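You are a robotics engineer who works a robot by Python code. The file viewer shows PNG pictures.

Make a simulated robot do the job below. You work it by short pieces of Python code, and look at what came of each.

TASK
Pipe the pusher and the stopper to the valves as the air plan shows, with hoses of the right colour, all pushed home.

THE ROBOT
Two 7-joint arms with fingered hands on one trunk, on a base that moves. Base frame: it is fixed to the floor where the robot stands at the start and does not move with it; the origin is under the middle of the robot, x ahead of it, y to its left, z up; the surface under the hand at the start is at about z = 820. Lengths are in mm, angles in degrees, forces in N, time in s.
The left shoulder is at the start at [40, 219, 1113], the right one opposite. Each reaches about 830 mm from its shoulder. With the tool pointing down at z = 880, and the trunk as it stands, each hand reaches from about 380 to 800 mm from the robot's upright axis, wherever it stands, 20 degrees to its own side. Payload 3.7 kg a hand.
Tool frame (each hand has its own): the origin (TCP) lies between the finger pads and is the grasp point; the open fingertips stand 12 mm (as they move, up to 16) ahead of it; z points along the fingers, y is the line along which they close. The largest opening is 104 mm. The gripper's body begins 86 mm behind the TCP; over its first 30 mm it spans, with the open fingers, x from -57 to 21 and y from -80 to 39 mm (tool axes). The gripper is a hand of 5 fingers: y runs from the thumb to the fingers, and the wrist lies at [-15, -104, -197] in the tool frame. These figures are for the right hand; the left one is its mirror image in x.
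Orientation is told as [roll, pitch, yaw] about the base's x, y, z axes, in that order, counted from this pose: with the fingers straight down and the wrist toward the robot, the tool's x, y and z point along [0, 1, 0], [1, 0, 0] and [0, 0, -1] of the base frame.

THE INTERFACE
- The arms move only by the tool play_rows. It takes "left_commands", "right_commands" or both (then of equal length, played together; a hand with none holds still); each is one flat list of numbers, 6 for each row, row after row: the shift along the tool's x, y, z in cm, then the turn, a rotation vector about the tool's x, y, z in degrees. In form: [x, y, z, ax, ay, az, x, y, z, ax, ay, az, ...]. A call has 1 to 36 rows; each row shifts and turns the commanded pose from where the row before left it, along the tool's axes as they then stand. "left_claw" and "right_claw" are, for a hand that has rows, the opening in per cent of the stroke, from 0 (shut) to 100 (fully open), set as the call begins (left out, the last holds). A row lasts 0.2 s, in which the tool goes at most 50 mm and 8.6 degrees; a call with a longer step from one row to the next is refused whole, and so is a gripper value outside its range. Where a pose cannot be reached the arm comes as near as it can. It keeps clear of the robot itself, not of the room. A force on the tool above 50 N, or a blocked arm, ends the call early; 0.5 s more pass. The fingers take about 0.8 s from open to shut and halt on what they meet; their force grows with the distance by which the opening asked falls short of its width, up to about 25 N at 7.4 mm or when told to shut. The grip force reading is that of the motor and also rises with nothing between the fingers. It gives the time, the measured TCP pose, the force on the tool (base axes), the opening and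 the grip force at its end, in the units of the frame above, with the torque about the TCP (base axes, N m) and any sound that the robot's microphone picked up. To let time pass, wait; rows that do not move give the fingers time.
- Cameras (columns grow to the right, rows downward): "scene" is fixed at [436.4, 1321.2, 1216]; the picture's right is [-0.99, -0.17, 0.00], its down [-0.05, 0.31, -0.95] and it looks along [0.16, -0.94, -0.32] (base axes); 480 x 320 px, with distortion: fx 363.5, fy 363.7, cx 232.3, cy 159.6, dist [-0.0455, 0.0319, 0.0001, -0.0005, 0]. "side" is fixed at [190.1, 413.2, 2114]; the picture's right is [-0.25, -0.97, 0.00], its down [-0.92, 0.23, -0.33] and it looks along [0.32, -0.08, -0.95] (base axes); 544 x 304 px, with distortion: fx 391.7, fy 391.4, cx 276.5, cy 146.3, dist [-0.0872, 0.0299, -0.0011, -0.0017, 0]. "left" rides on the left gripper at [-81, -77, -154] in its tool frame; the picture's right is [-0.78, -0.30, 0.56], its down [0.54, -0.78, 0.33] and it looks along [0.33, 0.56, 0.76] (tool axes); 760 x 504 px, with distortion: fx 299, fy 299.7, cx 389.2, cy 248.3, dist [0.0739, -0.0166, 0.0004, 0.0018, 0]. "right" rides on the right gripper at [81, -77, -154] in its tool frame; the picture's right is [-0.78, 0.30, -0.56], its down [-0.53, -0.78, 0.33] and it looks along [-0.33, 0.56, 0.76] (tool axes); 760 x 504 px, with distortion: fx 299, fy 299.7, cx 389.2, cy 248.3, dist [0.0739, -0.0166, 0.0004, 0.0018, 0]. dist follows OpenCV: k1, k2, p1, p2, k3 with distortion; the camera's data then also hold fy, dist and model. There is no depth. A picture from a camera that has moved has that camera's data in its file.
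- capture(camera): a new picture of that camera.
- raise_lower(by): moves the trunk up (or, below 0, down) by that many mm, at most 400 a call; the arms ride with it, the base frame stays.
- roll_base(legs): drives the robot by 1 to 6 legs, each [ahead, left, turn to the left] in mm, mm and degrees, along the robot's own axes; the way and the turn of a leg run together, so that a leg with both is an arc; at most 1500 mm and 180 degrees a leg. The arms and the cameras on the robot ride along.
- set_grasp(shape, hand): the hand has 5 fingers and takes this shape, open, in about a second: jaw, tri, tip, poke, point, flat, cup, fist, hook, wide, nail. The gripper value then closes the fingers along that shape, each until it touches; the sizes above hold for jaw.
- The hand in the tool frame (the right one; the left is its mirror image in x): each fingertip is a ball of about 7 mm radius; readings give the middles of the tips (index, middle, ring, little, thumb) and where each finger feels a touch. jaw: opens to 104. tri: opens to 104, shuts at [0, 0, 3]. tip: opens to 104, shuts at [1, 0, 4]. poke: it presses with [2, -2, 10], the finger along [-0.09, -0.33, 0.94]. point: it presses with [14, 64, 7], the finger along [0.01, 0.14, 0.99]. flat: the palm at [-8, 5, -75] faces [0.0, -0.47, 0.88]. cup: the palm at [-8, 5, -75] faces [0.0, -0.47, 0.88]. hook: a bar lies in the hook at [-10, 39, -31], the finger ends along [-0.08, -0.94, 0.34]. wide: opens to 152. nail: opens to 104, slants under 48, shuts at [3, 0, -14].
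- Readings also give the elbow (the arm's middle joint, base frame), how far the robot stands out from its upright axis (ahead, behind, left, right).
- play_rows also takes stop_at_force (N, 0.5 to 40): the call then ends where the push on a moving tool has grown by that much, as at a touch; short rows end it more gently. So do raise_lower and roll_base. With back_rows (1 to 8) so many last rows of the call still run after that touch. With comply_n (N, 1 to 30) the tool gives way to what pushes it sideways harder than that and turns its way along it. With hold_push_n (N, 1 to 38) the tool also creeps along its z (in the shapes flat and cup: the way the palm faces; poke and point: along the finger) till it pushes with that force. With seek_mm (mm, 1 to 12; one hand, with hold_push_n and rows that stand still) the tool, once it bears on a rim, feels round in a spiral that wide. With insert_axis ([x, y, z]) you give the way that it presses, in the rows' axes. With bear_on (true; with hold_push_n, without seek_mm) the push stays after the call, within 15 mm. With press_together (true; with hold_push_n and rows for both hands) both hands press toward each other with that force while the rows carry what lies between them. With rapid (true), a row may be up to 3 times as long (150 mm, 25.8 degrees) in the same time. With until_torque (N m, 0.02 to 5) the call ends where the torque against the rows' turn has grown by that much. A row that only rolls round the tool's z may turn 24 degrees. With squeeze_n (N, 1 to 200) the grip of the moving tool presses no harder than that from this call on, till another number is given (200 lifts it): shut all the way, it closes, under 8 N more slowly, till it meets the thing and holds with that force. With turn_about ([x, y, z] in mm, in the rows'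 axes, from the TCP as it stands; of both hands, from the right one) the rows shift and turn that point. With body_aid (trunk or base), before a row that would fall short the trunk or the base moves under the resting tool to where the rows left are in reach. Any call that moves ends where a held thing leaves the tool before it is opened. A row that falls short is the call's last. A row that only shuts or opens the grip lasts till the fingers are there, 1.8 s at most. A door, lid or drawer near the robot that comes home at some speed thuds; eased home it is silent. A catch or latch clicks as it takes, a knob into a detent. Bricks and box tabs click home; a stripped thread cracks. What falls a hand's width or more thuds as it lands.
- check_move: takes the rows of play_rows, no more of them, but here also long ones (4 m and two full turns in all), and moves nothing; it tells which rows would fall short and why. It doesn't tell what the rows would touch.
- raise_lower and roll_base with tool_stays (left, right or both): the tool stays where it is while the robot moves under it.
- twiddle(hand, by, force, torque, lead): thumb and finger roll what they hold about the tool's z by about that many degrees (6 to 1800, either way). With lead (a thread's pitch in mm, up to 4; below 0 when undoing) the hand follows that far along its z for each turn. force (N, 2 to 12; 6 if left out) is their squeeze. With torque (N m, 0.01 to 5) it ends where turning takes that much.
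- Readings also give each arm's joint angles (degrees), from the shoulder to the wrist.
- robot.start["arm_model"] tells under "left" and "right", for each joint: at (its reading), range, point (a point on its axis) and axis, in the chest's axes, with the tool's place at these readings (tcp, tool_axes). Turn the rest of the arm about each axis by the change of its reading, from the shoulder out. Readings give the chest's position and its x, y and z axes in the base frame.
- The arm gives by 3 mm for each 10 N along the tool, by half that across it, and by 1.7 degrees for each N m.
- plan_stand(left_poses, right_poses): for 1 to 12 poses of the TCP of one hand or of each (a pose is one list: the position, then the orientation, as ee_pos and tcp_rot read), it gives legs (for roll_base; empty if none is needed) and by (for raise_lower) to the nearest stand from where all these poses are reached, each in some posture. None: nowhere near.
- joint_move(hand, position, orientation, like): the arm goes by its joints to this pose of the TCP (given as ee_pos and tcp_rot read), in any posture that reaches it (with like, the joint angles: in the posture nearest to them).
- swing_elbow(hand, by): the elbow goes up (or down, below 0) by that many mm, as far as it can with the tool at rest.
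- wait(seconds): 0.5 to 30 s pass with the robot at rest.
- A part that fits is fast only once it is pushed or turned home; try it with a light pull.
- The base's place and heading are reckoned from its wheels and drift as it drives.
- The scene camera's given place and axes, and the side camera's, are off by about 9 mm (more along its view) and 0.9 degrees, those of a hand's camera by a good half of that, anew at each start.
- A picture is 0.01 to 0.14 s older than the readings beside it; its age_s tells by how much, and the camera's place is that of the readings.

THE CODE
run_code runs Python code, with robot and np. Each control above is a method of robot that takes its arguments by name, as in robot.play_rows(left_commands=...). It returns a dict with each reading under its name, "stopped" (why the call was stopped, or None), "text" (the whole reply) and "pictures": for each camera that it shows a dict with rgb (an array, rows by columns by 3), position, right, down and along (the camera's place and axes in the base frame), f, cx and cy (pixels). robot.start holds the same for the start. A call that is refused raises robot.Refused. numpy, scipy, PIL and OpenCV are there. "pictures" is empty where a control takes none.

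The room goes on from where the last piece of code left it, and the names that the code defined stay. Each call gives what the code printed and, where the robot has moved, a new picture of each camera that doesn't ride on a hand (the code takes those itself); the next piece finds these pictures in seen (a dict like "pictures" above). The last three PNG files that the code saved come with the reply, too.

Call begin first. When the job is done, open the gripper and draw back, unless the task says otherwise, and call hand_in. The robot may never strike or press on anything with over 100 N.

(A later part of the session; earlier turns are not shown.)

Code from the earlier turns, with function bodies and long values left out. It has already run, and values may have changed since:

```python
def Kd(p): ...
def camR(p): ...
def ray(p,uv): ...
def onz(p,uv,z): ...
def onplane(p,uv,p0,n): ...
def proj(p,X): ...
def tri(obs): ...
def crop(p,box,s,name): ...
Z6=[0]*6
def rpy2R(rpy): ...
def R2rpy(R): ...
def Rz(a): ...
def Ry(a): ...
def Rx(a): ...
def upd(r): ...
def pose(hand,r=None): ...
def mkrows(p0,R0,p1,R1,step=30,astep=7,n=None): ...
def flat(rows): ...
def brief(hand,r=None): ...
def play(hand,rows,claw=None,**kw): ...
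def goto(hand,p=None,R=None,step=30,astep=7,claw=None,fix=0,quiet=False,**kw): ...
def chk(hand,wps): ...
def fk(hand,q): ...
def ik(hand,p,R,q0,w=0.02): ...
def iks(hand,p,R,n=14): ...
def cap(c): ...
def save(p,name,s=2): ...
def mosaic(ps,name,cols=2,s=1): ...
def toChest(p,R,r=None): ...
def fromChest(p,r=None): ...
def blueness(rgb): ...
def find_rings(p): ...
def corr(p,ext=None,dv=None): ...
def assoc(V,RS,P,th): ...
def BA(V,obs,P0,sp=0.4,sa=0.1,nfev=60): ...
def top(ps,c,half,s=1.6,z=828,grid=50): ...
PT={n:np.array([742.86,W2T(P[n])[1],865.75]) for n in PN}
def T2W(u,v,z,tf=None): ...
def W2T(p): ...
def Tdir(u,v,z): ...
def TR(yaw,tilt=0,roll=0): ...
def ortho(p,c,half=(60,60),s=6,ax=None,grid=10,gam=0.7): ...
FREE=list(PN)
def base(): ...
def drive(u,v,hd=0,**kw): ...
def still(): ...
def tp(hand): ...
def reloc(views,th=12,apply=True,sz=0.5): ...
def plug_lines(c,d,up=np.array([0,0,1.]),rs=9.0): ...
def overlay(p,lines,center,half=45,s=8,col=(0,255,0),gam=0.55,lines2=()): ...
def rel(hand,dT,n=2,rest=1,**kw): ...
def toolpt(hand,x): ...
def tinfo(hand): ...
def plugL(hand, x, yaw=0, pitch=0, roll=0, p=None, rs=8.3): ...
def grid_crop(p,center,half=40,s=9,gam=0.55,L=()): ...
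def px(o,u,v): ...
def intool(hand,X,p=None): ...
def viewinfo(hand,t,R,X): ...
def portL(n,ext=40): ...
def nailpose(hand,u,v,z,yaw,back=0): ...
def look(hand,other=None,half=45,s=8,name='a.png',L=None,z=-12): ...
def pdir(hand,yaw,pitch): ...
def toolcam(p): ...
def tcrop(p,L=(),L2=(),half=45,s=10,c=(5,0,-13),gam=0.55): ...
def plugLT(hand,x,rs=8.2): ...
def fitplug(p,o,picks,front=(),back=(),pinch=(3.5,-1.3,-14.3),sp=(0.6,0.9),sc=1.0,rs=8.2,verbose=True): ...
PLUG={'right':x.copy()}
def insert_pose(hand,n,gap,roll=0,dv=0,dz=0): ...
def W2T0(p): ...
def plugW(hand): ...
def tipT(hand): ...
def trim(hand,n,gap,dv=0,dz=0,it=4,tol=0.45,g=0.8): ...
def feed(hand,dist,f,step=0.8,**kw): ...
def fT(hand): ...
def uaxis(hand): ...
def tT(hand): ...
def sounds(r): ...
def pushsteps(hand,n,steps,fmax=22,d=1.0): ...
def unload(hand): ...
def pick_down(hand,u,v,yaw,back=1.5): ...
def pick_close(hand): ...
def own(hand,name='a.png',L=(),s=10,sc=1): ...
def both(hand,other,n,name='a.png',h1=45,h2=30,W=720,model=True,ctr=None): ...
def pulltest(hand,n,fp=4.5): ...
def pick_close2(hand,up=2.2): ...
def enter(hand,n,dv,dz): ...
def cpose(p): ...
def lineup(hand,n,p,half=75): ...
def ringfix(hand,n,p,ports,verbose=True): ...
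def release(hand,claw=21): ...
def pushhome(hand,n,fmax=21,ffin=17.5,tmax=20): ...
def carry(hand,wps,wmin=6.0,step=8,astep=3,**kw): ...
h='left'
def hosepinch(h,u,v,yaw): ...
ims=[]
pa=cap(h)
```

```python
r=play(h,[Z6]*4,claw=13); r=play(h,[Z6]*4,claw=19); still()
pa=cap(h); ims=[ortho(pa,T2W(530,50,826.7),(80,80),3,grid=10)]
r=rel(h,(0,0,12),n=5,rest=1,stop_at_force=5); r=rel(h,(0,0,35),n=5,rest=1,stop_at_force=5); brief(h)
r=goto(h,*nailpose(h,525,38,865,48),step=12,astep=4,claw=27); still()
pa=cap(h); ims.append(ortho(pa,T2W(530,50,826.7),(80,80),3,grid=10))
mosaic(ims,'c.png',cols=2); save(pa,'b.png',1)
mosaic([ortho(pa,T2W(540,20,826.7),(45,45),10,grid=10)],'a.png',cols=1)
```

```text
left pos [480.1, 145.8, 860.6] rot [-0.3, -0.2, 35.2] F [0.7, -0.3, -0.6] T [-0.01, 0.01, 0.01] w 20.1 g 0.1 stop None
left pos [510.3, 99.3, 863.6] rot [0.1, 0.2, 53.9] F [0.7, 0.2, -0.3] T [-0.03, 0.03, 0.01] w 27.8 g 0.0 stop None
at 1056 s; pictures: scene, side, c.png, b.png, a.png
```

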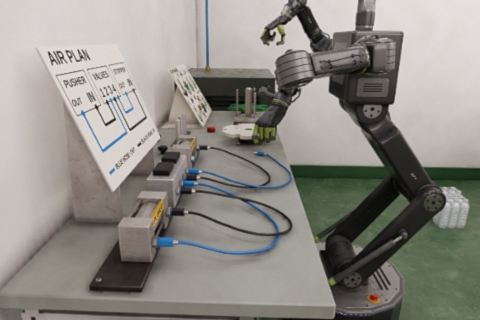

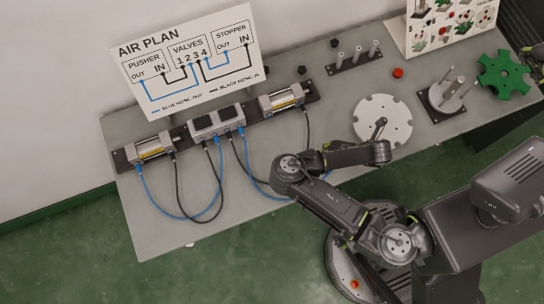

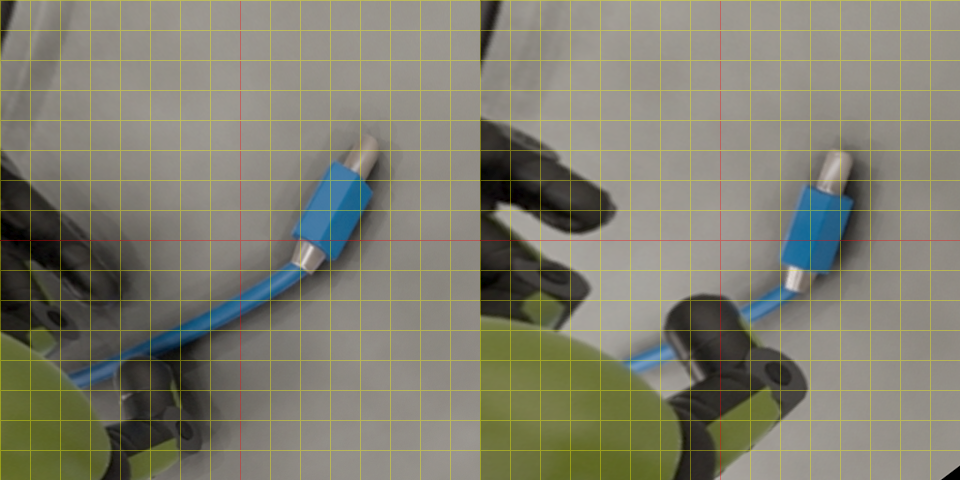

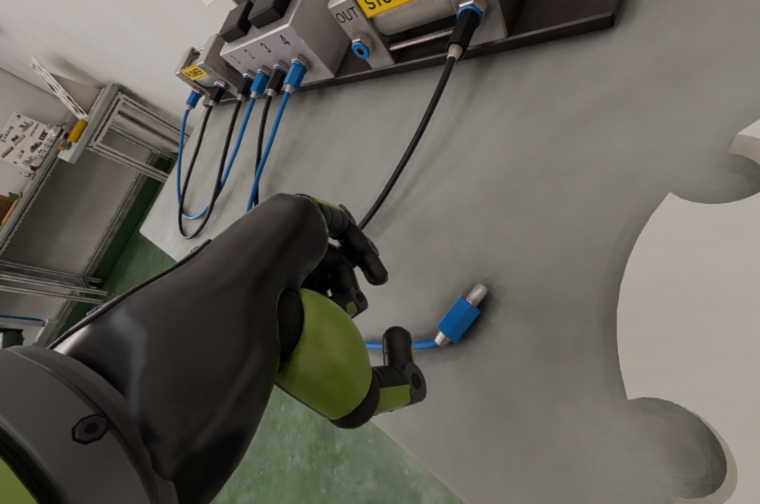

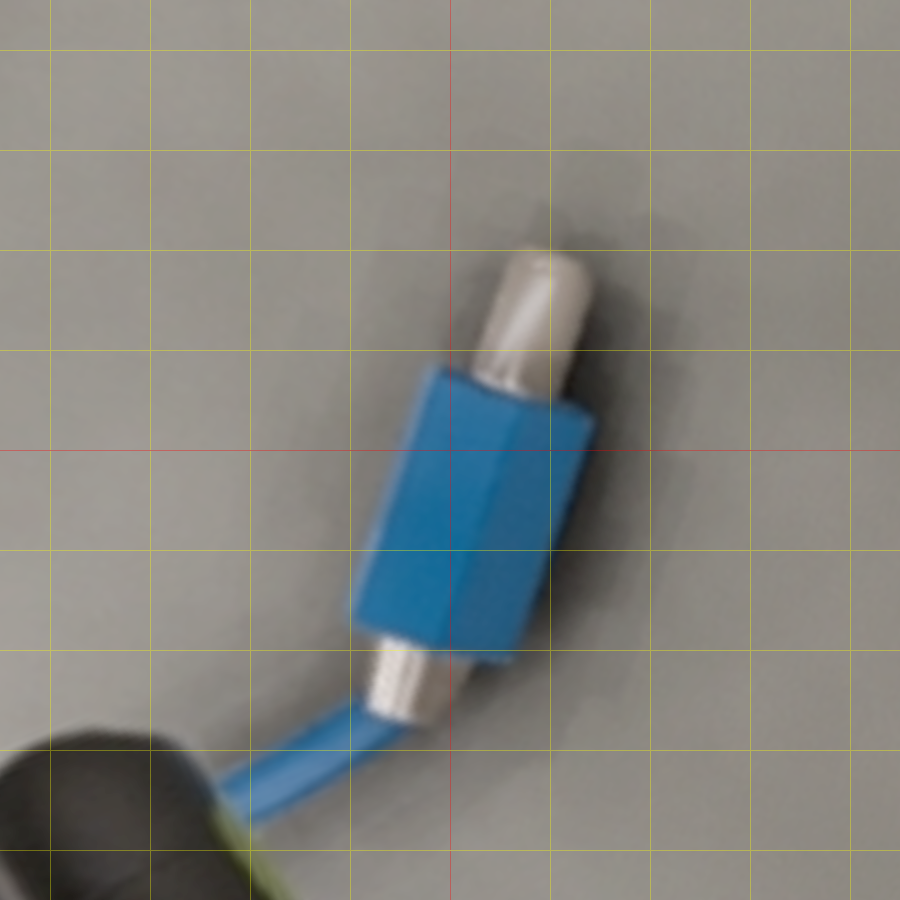

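```python
W=[nailpose(h,533.5,18,850,72,2),nailpose(h,533.5,18,814,72,2),(T2W(570,50,848),TR(74,0,0)),(T2W(600,120,856),TR(80,0,2)),(T2W(630,195,856),TR(88,0,5)),insert_pose(h,'SO',45,5),insert_pose(h,'SO',-22,5)]
print(chk(h,W))
r=goto(h,*W[0],step=12,astep=5); still()
pa=cap(h); mosaic([ortho(pa,T2W(533.5,18,826.7),(45,45),10,grid=10)],'a.png',cols=1); save(pa,'b.png',1); print(tp(h))
```

```text
every row is in reach
left fingertips at the last pose, as now bent (base frame): [[704.0, 299.0, 865.0], [699.0, 277.0, 901.0], [684.0, 273.0, 911.0], [674.0, 271.0, 918.0], [709.0, 257.0, 869.0]]
None
left pos [519.8, 78.2, 849.5] rot [0.3, -0.2, 78.0] F [-0.4, -0.2, 0.0] T [-0.01, -0.01, 0.02] w 28.0 g 0.0 stop None
[530.1  19.2 850.4]
at 1058 s; pictures: scene, side, a.png, b.png
```

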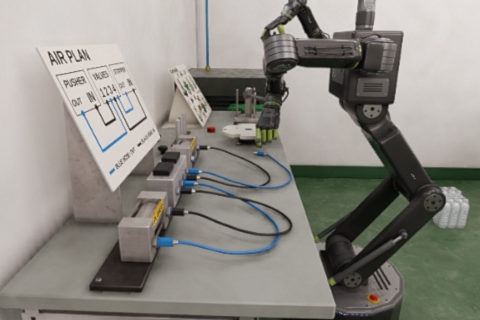

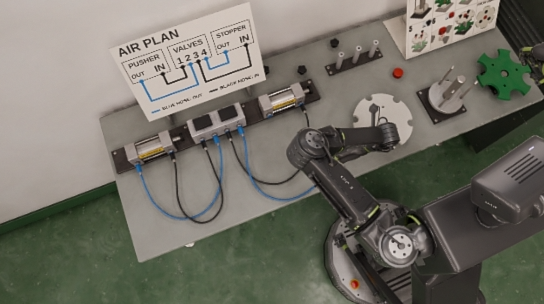

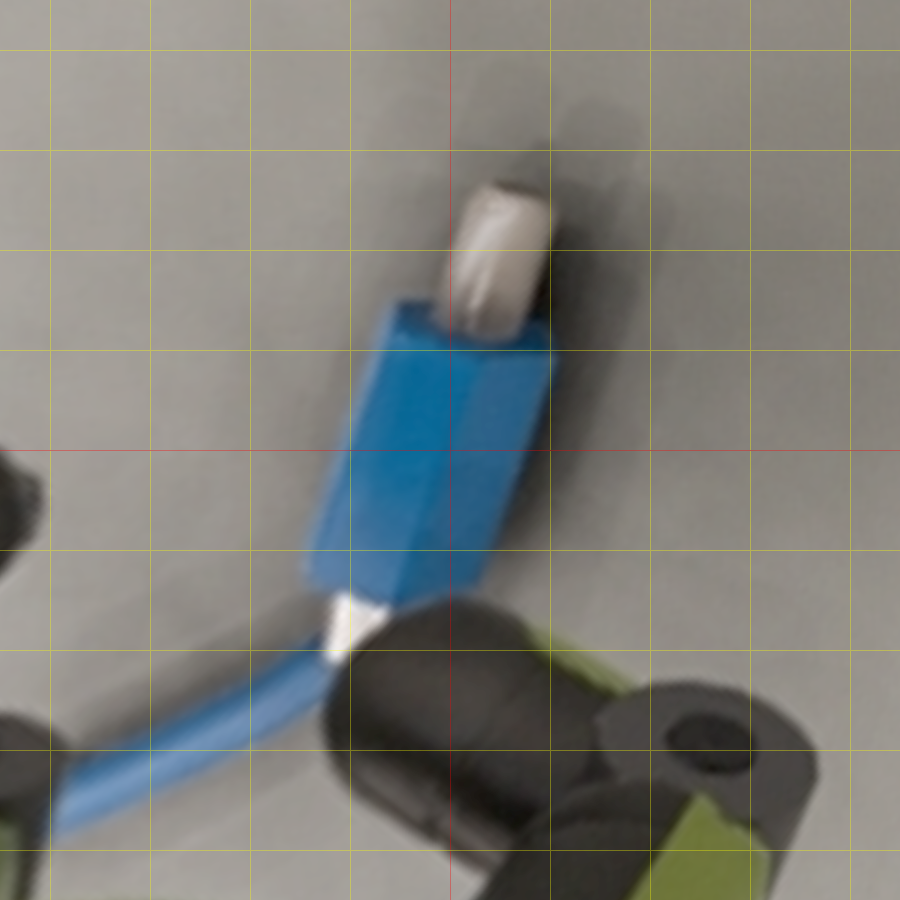

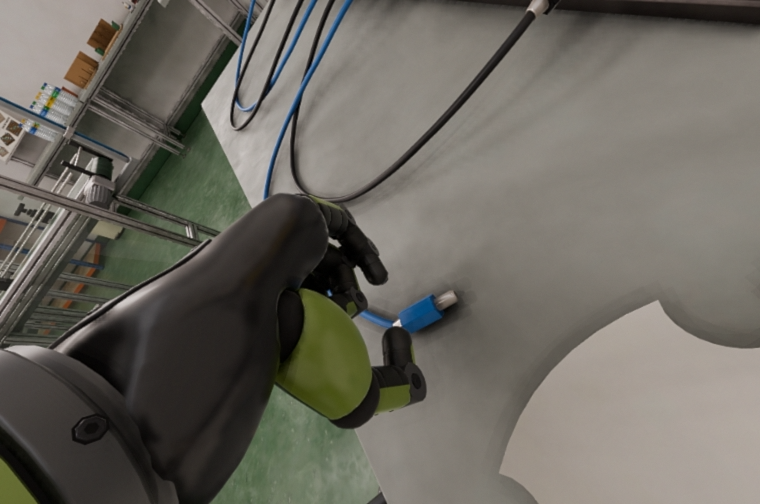

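```python
ok=pick_down(h,533.5,19.5,72,back=2); print(ok)
pa,o=own(h); mosaic([ortho(pa,T2W(533.5,19.5,826.7),(45,45),10,grid=10)],'b.png',cols=1)
```

```text
left pos [520.3, 80.1, 812.9] rot [-0.3, 0.1, 77.8] F [0.22, 0.21, 1.16] T [0.09, 0.02, 0.01] w 28.3 g 0.0 stop None
   >> left_touch: [[-6.2, 16.7, -7.0], -, -, -, -]
  T [530.9  21.4 813.2] tips [[-2.5, 20.9, -13.9], [9.3, -4.2, -46.5], [-1.9, -21.9, -14.4]]
True
at 1063 s; pictures: scene, side, a.png, b.png
```

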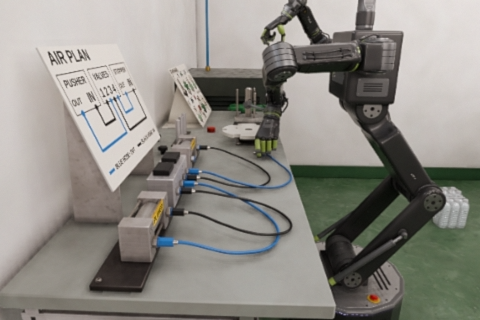

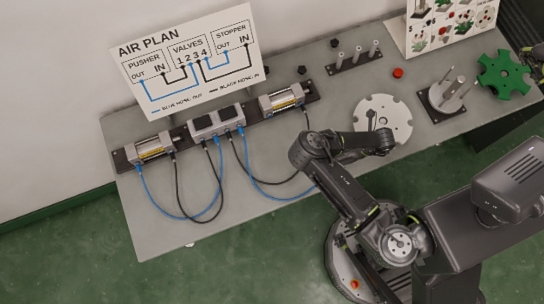

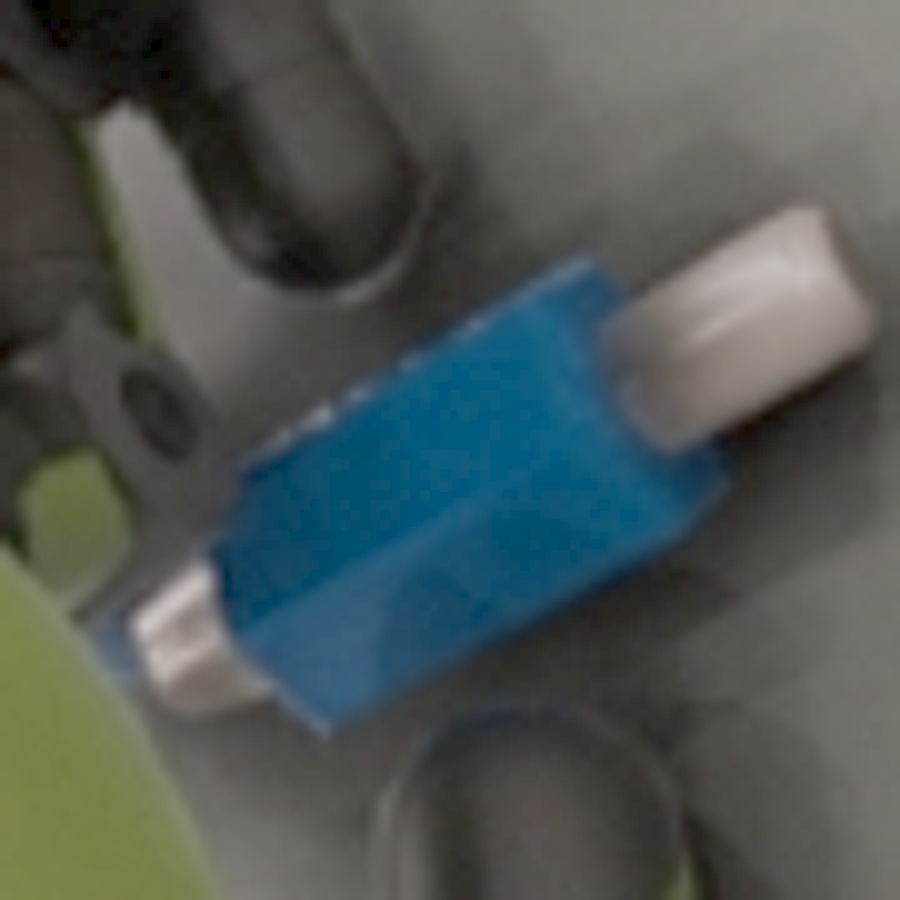

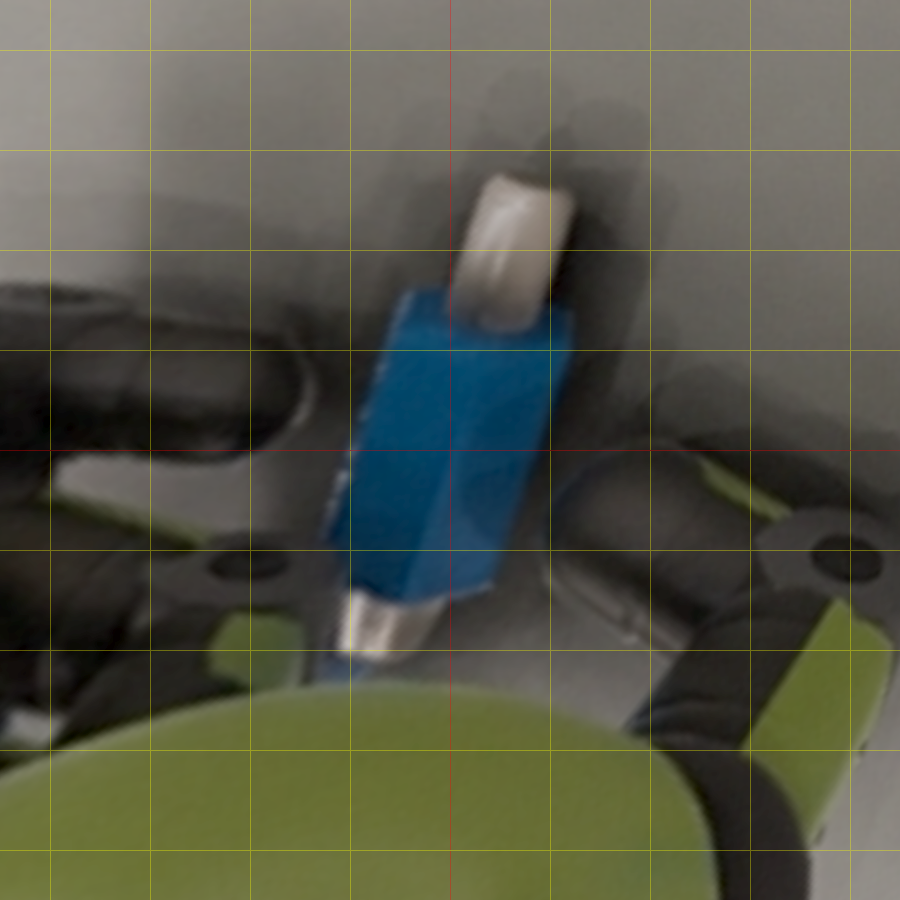

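```python
r=play(h,[Z6]*4,hold_push_n=3); brief(h); tinfo(h)
ok=pick_close2(h,up=1.9); print(ok)
pa,o=own(h)
```

```text
left pos [520.7, 77.7, 812.9] rot [-0.3, 0.1, 77.8] F [0.19, 0.12, 4.24] T [0.04, -0.05, -0.01] w 27.9 g 0.0 stop None
   >> left_touch: [[-6.0, 17.3, -6.9], -, -, -, -]
  T [531.1  19.  813.2] tips [[-2.5, 20.9, -13.9], [9.3, -4.2, -46.5], [-1.9, -21.9, -14.4]]
left pos [518.6, 78.8, 814.7] rot [-0.2, 0.0, 77.9] F [-0.07, -0.32, 1.05] T [0.0, 0.01, 0.01] w 11.3 g 4.7 stop None
   >> left_touch: [[-2.6, 8.0, -14.8], -, -, -, [-3.8, -10.1, -12.7]]
  T [529.1  20.3 815. ] tips [[-3.2, 12.2, -13.6], [8.8, -2.9, -55.4], [-3.1, -15.4, -15.4]]
left pos [519.3, 79.4, 825.4] rot [-0.2, 0.0, 77.9] F [0.06, -0.09, -0.04] T [-0.02, 0.02, 0.0] w 8.3 g 24.2 stop None
   >> left_touch: [[-2.3, 5.3, -14.3], -, -, -, [-1.4, -9.5, -14.0]]
  T [529.9  20.8 825.7] tips [[-2.9, 9.7, -13.9], [10.1, -2.2, -58.3], [-1.7, -14.3, -15.6]]
True
at 1073 s; pictures: scene, side, a.png
```

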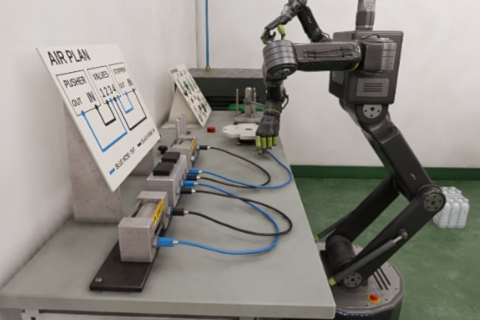

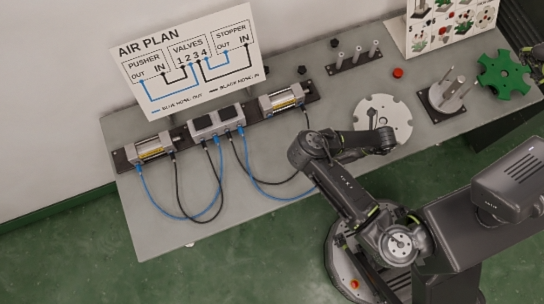

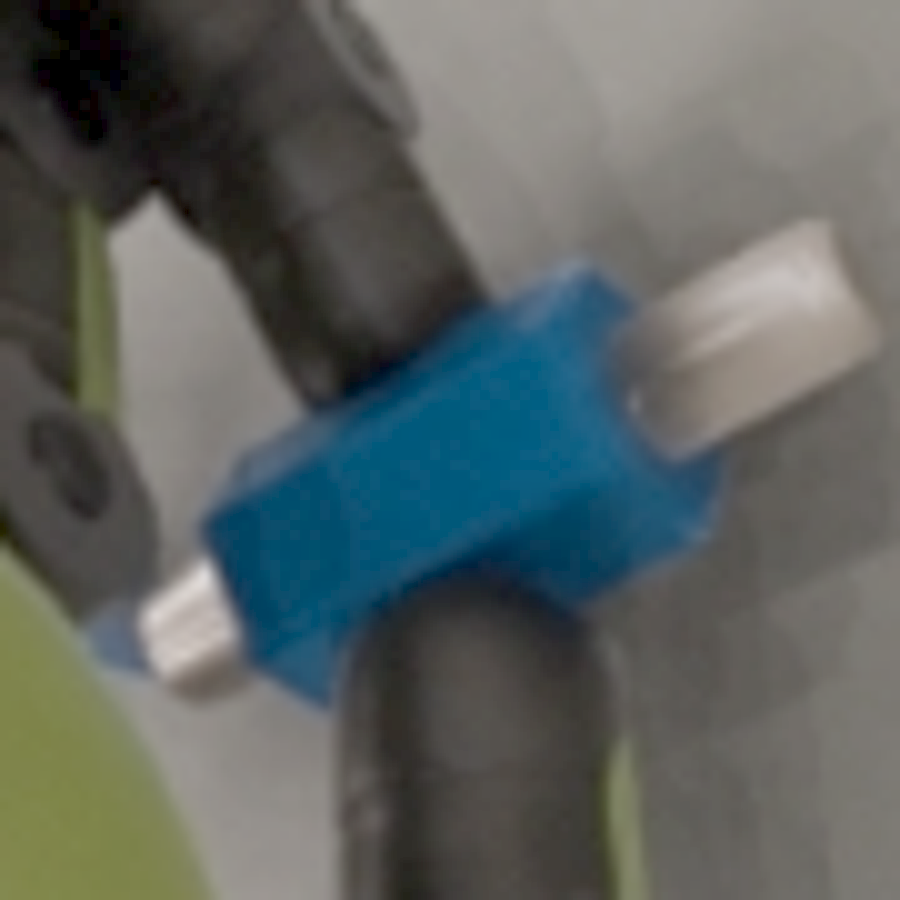

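```python
W=[(T2W(560,35,843),TR(73,0,0)),(T2W(585,75,853),TR(76,0,1)),(T2W(610,135,856),TR(82,0,3)),(T2W(635,185,856),TR(88,0,5))]
ok=carry(h,W,wmin=7.0); print(ok)
still(); pa,o=own(h); save(pa,'b.png',1); tinfo(h)
```

```text
left pos [548.6, 96.1, 843.1] rot [0.3, -0.4, 78.4] F [0.6, 0.4, -0.6] T [0.01, -0.06, 0.02] w 7.9 g 24.0 stop None
   >> left_touch: [[-3.3, 7.3, -13.8], -, -, -, [-4.0, -8.4, -13.6]]
left pos [569.3, 139.6, 852.5] rot [0.1, 1.4, 81.8] F [-0.6, -0.3, -0.3] T [0.0, -0.02, 0.02] w 7.9 g 24.4 stop None
   >> left_touch: [[-4.0, 7.6, -14.7], -, -, -, [-2.7, -8.7, -13.6]]
left pos [585.4, 200.1, 855.3] rot [0.0, 2.8, 87.9] F [0.6, -0.7, 0.2] T [0.03, 0.0, -0.04] w 7.9 g 23.8 stop None
   >> left_touch: [[-3.4, 6.8, -13.7], -, -, -, [-2.6, -9.5, -14.4]]
left pos [609.3, 256.5, 855.5] rot [0.0, 5.0, 94.2] F [0.7, 1.4, 0.3] T [0.01, 0.03, 0.02] w 7.9 g 23.5 stop None
   >> left_touch: [[-2.6, 6.9, -14.1], -, -, -, [-3.4, -8.9, -13.5]]
True
  T [636.8 188.2 855.9] tips [[-2.5, 10.8, -14.2], [10.1, -2.2, -58.3], [-2.6, -13.2, -14.8]]
at 1081 s; pictures: scene, side, a.png, b.png
```

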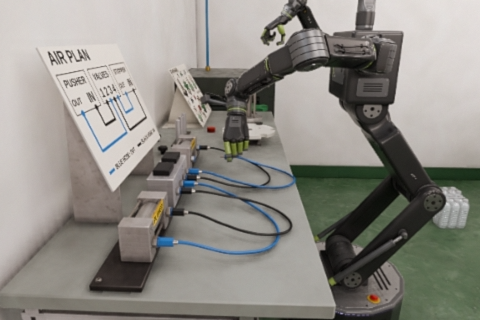

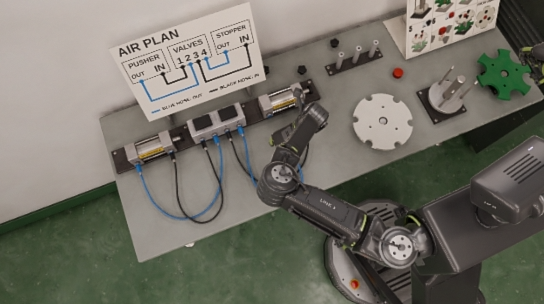

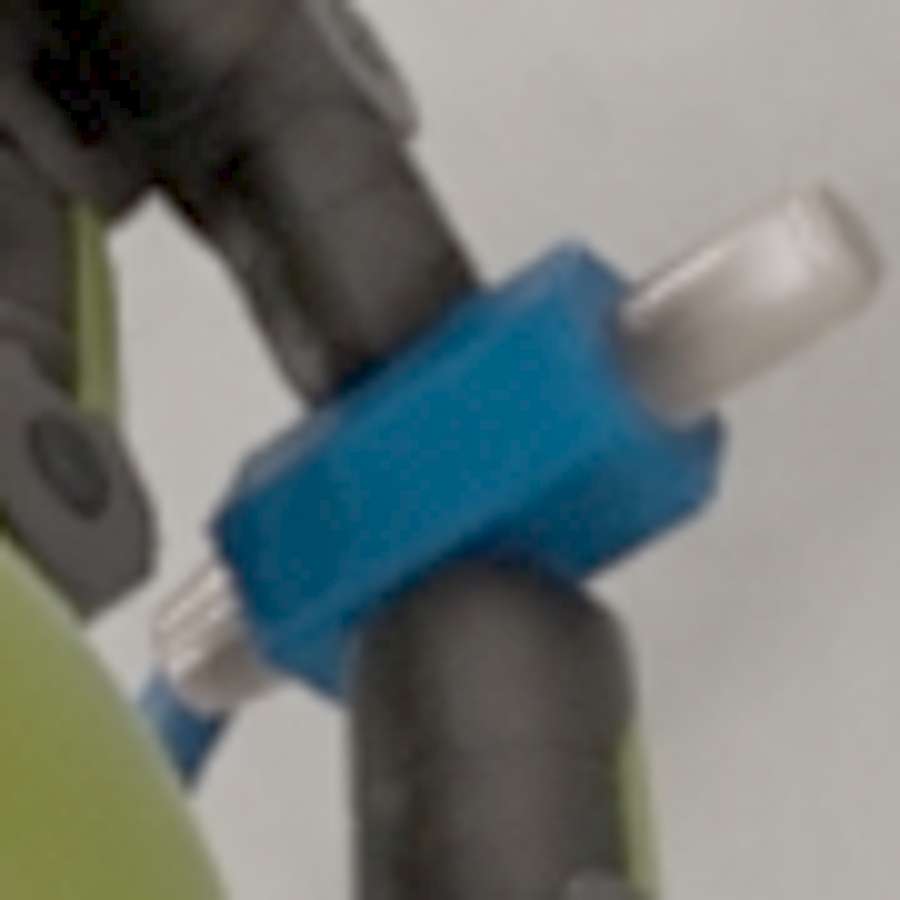

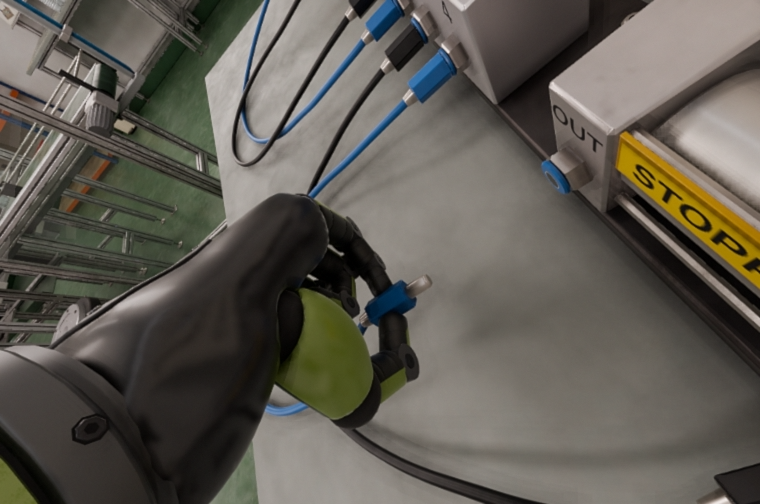

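```python
print(PLUG['left'])
ok=carry(h,[(T2W(664,198,853),TR(90,0,5))],wmin=7.0); r=upd(robot.wait(seconds=1.5))
pa,o=own(h); tinfo(h)
```

```text
[ -3.9  -1.4 -12.8  -1.1  -5.   16.1]
left pos [633.8, 267.0, 851.6] rot [-0.2, 5.0, 95.5] F [0.4, -0.2, 0.0] T [-0.01, 0.03, -0.03] w 7.9 g 23.7 stop None
   >> left_touch: [[-2.9, 6.7, -14.2], -, -, -, [-3.7, -8.9, -14.2]]
  T [662.5 196.2 852.1] tips [[-2.5, 10.8, -14.2], [10.1, -2.2, -58.3], [-2.6, -13.2, -14.8]]
at 1084 s; pictures: scene, side, a.png
```

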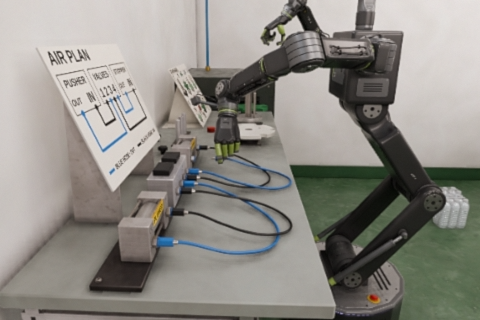

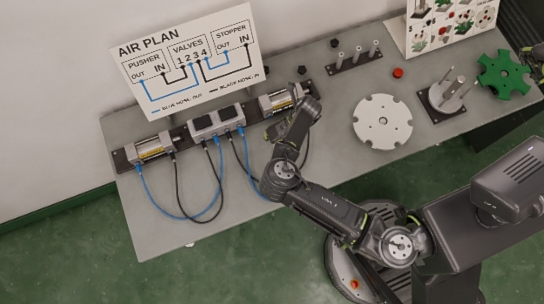

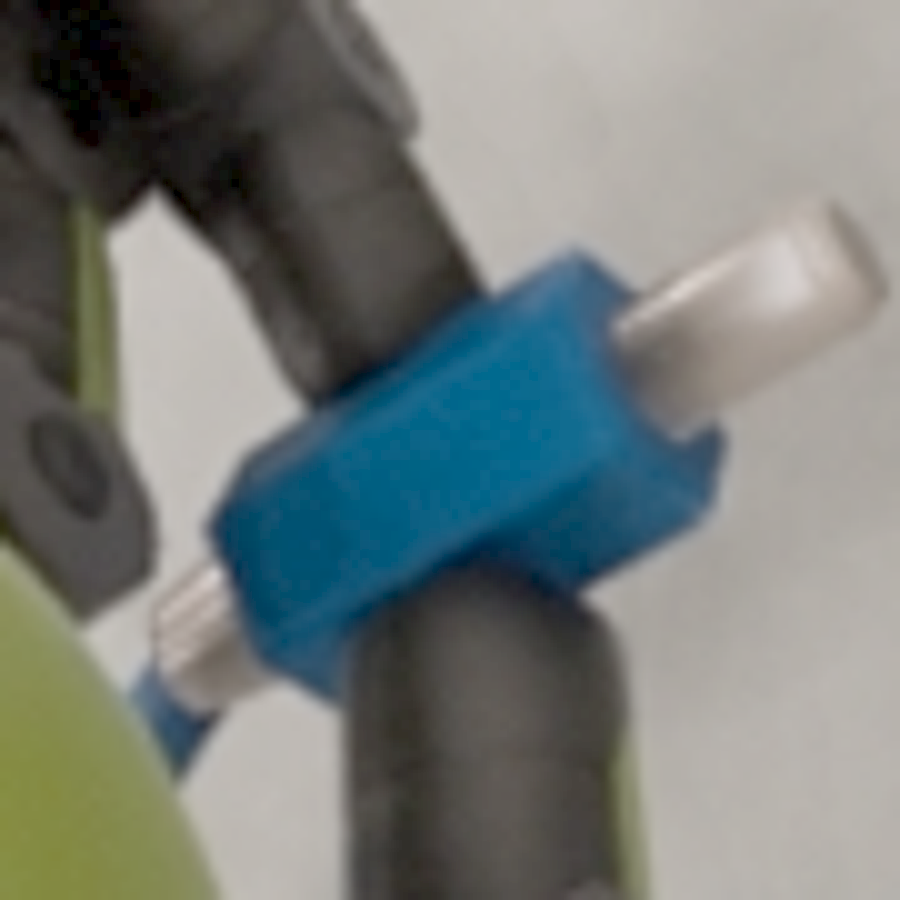

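```python
x=fitplug(pa,o,[(27,(843,252)),(-21,(187,668))],front=[(578,248),(724,432),(710,510),(608,455)],back=[(208,530),(243,465),(265,655),(335,706)],pinch=(3,-1.2,-13.8))
PLUG[h]=x
pb,o2=own(h,L=plugLT(h,x))
```

```text
plug centre [ -4.5  -1.2 -12.7] yaw,pitch,roll [-1.1 -2.2 14.5] tip [-31.4  -1.8 -13.7] res [ 0.1  0.   0.6 -1.9 -0.2 -0.3  0.3  0.6 -0.5  0.   0.8 -0.9 -1.2  0.  -0.5 -0.7 -1.3  1.   1.7  1.3] sd [0.4 0.3 0.7 0.6 0.9 1.3]
at 1084 s; pictures: a.png
```

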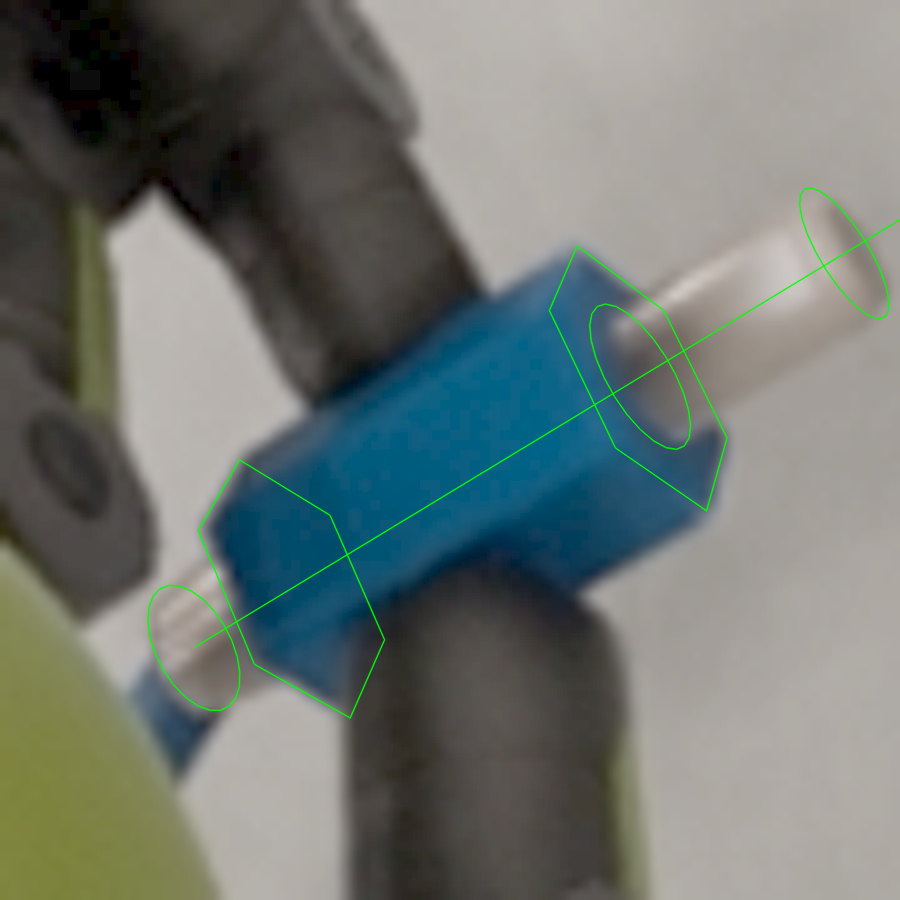

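```python
print(chk(h,[insert_pose(h,'SO',36,5),insert_pose(h,'SO',-22,5)]))
r=goto(h,*insert_pose(h,'SO',36,5),step=5,astep=2,stop_at_force=5); still()
pa=cap(h); lineup(h,'SO',pa); e=ringfix(h,'SO',pa,['SO']); save(pa,'b.png',1)
im,o=tcrop(pa,plugLT(h,PLUG[h])); mosaic([im],'c.png',cols=1)
```

```text
every row is in reach
left fingertips at the last pose, as now bent (base frame): [[705.0, 289.0, 867.0], [696.0, 279.0, 912.0], [681.0, 276.0, 921.0], [669.0, 273.0, 926.0], [708.0, 265.0, 870.0]]
None
left pos [645.5, 271.3, 854.5] rot [2.3, 5.0, 96.7] F [-0.6, -0.2, -0.3] T [0.05, 0.0, -0.03] w 7.6 g 24.0 stop None
   >> left_touch: [[-2.6, 7.7, -13.9], -, -, -, [-3.3, -9.1, -14.2]]
tip-port (camera pose) [-36.3   1.6   0.4] (reading) [-36.4   0.    1.7] dir [-0.1  0.1] cam [ 19.  -60.9 144.3]
SO bearing 20.79 dia 17.82
camera shift [0.2 0.  0. ] res [0.] tip-port [-36.3   1.9   0.4]
at 1085 s; pictures: scene, side, a.png, b.png, c.png
```

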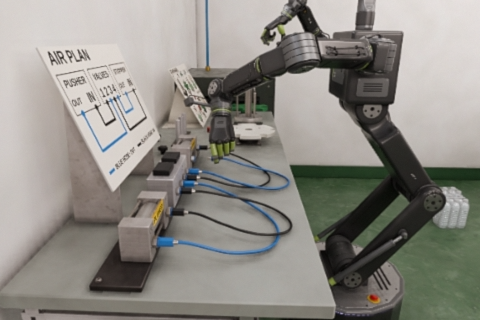

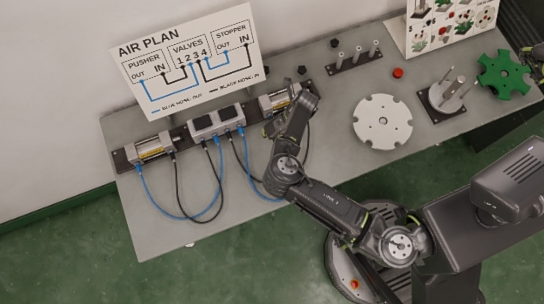

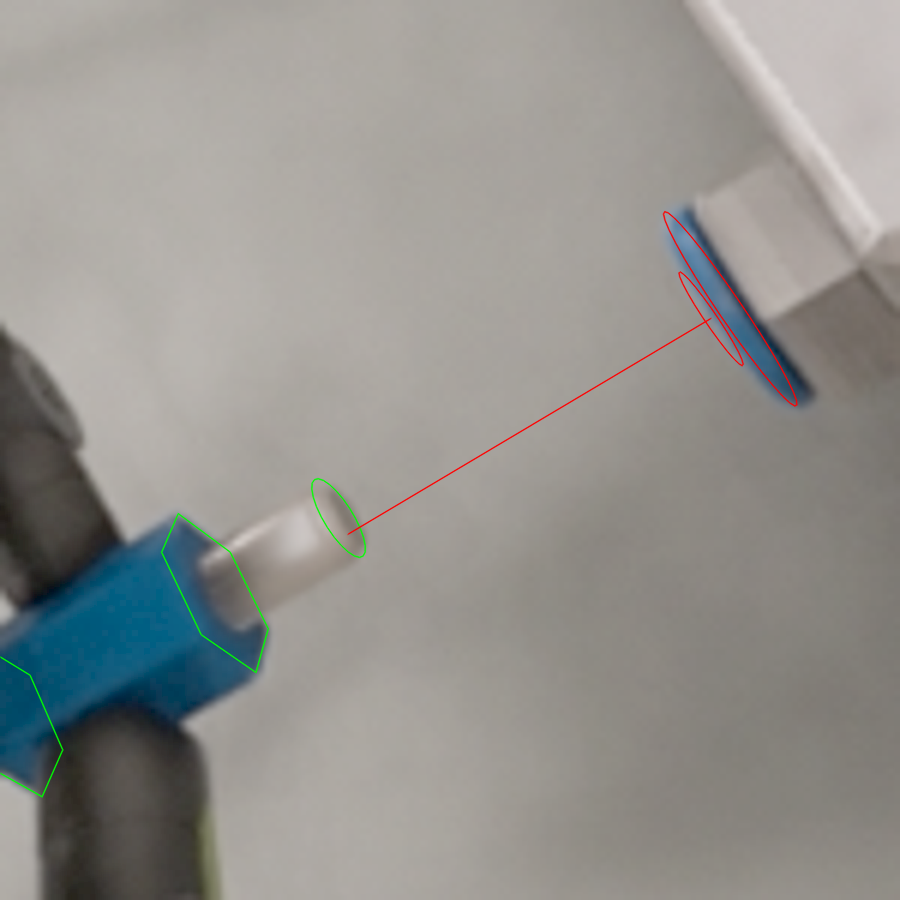

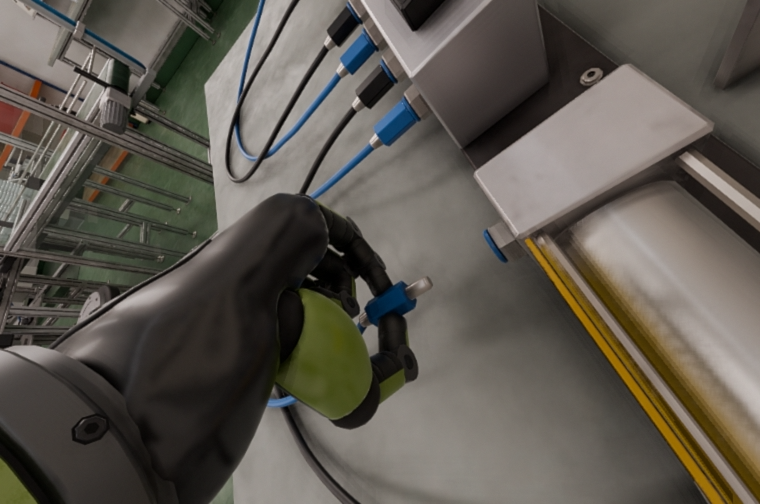

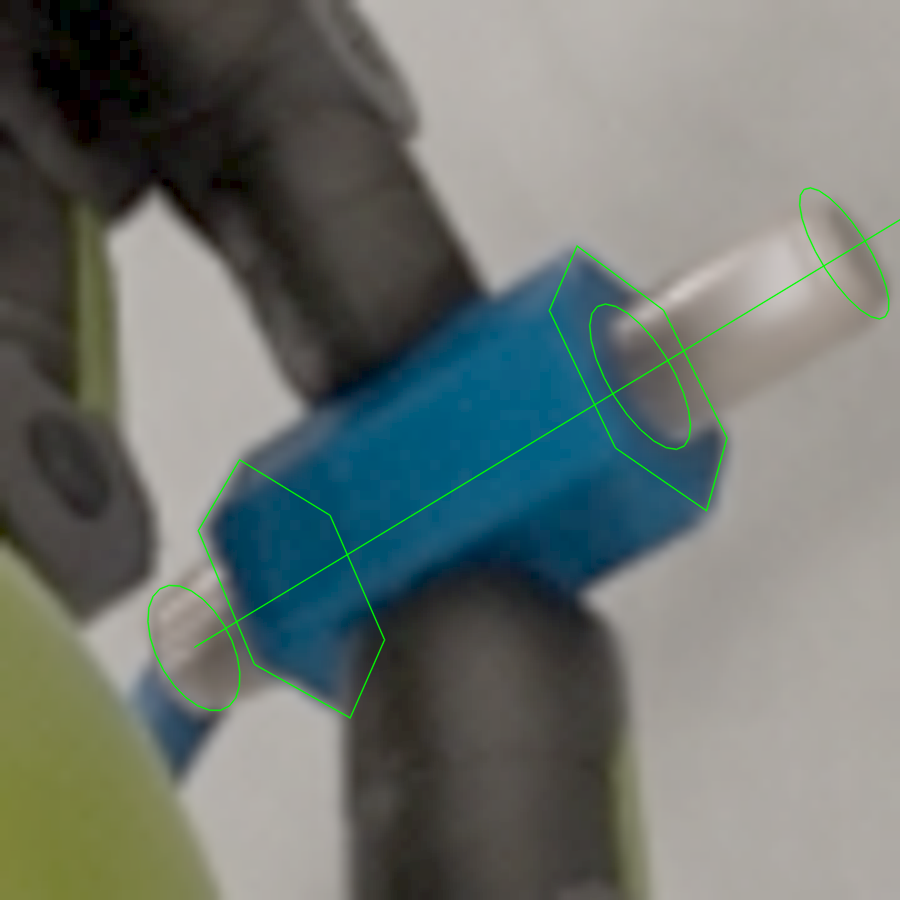

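```python
ok=enter(h,'SO',-1.6,-0.4); print(ok)
pa=cap(h); lineup(h,'SO',pa)
```

```text
near [-4.4 -0.9 -0.6] None
fed [ 6.  -1.3  0.1] [0.2 0.7 0. ] []
True
tip-port (camera pose) [ 6.7 -0.2  0.1] (reading) [ 6.  -1.3  0.1] dir [-0.   0.1] cam [ 62.1 -62.7 144. ]
at 1092 s; pictures: scene, side, a.png
```

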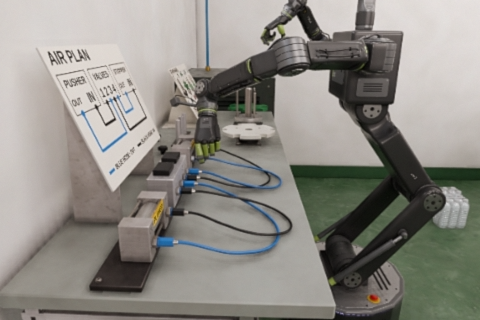

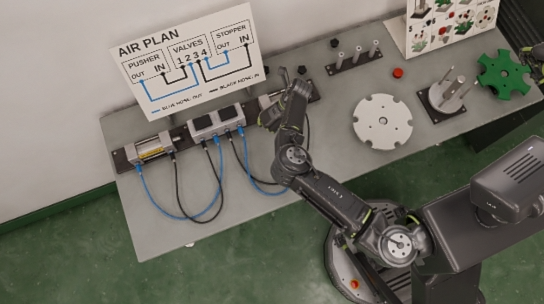

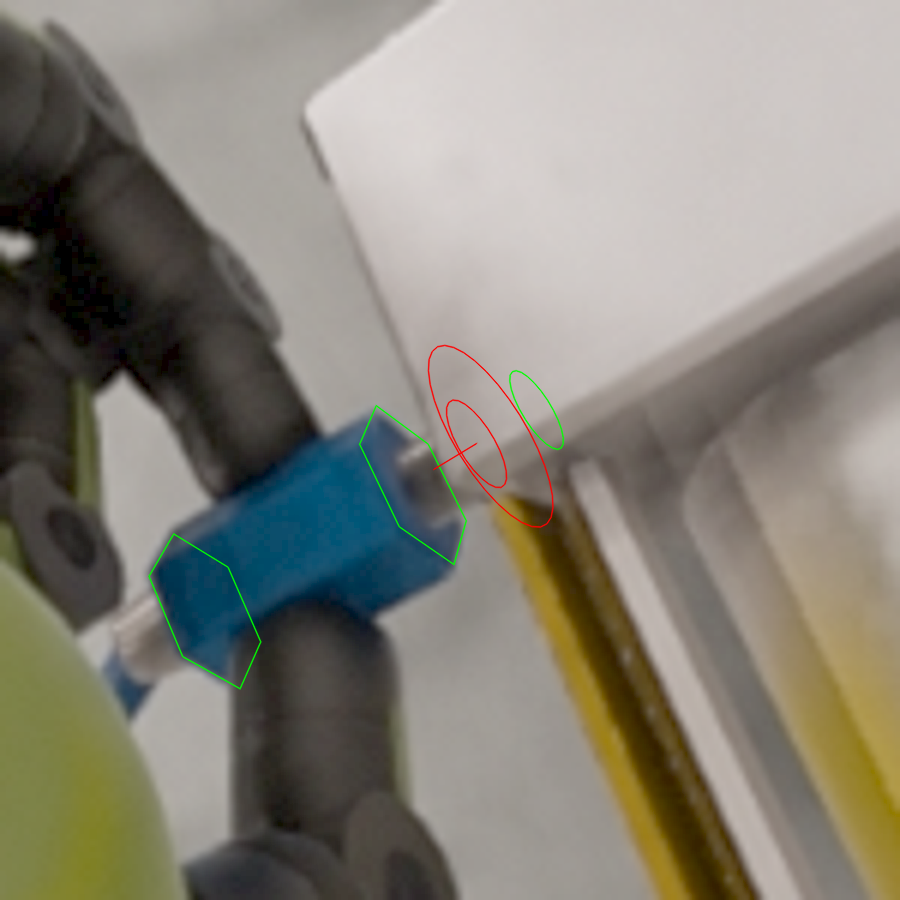

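```python
r=feed(h,8,4); still(); print(tipT(h)[0]-PT['SO'],fT(h),sounds(r))
sn=pushhome(h,'SO'); print('snap',sn)
```

```text
[ 6.4 -1.   0.5] [-1.6  0.2 -0.8] []
0 tip [ 6.8 -1.2 -0.7] F [-4.   1.1 -0.3] T [-0.07, 0.02] w 7.6 [] 
1 tip [ 7.  -1.2 -1.1] F [-5.3 -0.2 -0.2] T [-0.09, 0.01] w 7.6 [] 
2 tip [ 8.8 -1.9 -0.4] F [-6.5  0.6 -0.4] T [-0.08, -0.02] w 7.6 [] 
3 tip [ 9.2 -1.8 -0.4] F [-7.3  0.4 -0.1] T [-0.12, 0.02] w 7.6 [] 
4 tip [ 8.9 -1.   0. ] F [-8.8  0.8  0.2] T [-0.14, 0.03] w 7.5 [] 
5 tip [ 9.3 -0.7 -0.1] F [-9.5  0.7 -0.2] T [-0.11, 0.02] w 7.5 [] 
6 tip [ 9.  -1.9 -0.4] F [-10.8   0.7   0.2] T [-0.15, 0.02] w 7.5 [] 
7 tip [ 9.1 -2.1 -0.1] F [-11.6   0.5   0.2] T [-0.17, 0.01] w 7.5 [] 
8 tip [ 9.6 -1.7 -0.1] F [-12.8  -0.    0.1] T [-0.21, 0.02] w 7.5 [] 
9 tip [11.4 -1.9 -1.1] F [-13.5   0.6   0.5] T [-0.24, 0.01] w 7.5 [] 
10 tip [11.9 -1.5 -0.8] F [-14.8  -0.6   0.6] T [-0.22, -0.06] w 7.5 [] 
11 tip [15.  -1.4 -0.7] F [-12.   -0.2   0.6] T [-0.19, 0.0] w 7.5 ['heard: snap'] 
12 tip [14.9 -1.5 -0.7] F [-11.8   0.1  -0.2] T [-0.19, 0.0] w 7.5 [] 
13 tip [15.2 -1.4 -0.7] F [-14.   -0.3  -0.5] T [-0.18, -0.03] w 7.4 [] 
14 tip [15.4 -1.2 -0.8] F [-15.6  -1.1  -0.2] T [-0.24, -0.01] w 7.4 [] 
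15 tip [16.3 -1.2 -1.1] F [-16.3  -1.5  -0.8] T [-0.21, 0.03] w 7.4 [] 
16 tip [16.5 -1.1 -1.1] F [-16.4  -1.3  -0.5] T [-0.25, 0.06] w 7.4 [] 
17 tip [18.7 -1.4 -2.5] F [-17.9  -1.   -0.5] T [-0.25, 0.08] w 7.3 [] 
snap True
at 1114 s; pictures: scene, side
```

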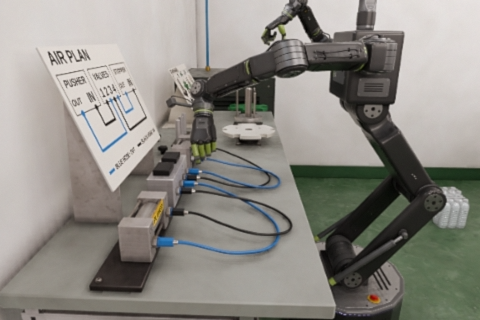

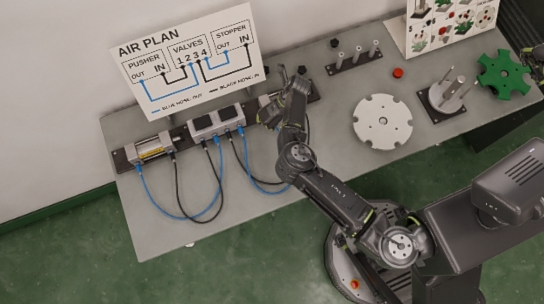

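```python
pulltest(h,'SO')
ok=release(h); print(ok)
if ok:
    FREE.remove('SO')
    r=goto(h,T2W(661,230,930),TR(90,0,15)); still()
    pa=cap(h); save(pa,'b.png',1)
    mosaic([ortho(pa,T2W(*PT[n])-Tdir(10,0,0),(30,45),7) for n in ('V4','SO','SI')],'a.png',cols=3)
```

```text
pull tip [14.6 -0.1 -2.1] F [ 5.8  0.7 -2.2] w 7.3 [] None
unloaded [ 0.4  0.  -1.4]
left pos [698.6, 274.2, 853.0] rot [2.5, 5.1, 97.0] F [0.27, 0.24, -0.42] T [0.03, -0.01, -0.01] w 22.5 g 0.1 stop None
left pos [678.7, 275.3, 902.1] rot [2.4, 5.2, 97.0] F [-0.5, 0.2, -0.2] T [-0.02, -0.01, 0.0] w 22.5 g 0.1 stop None
True
left pos [628.8, 299.9, 930.0] rot [-0.1, 14.8, 95.9] F [0.1, -0.4, 0.3] T [-0.01, -0.02, -0.04] w 22.5 g 0.0 stop None
at 1131 s; pictures: scene, side, b.png, a.png
```

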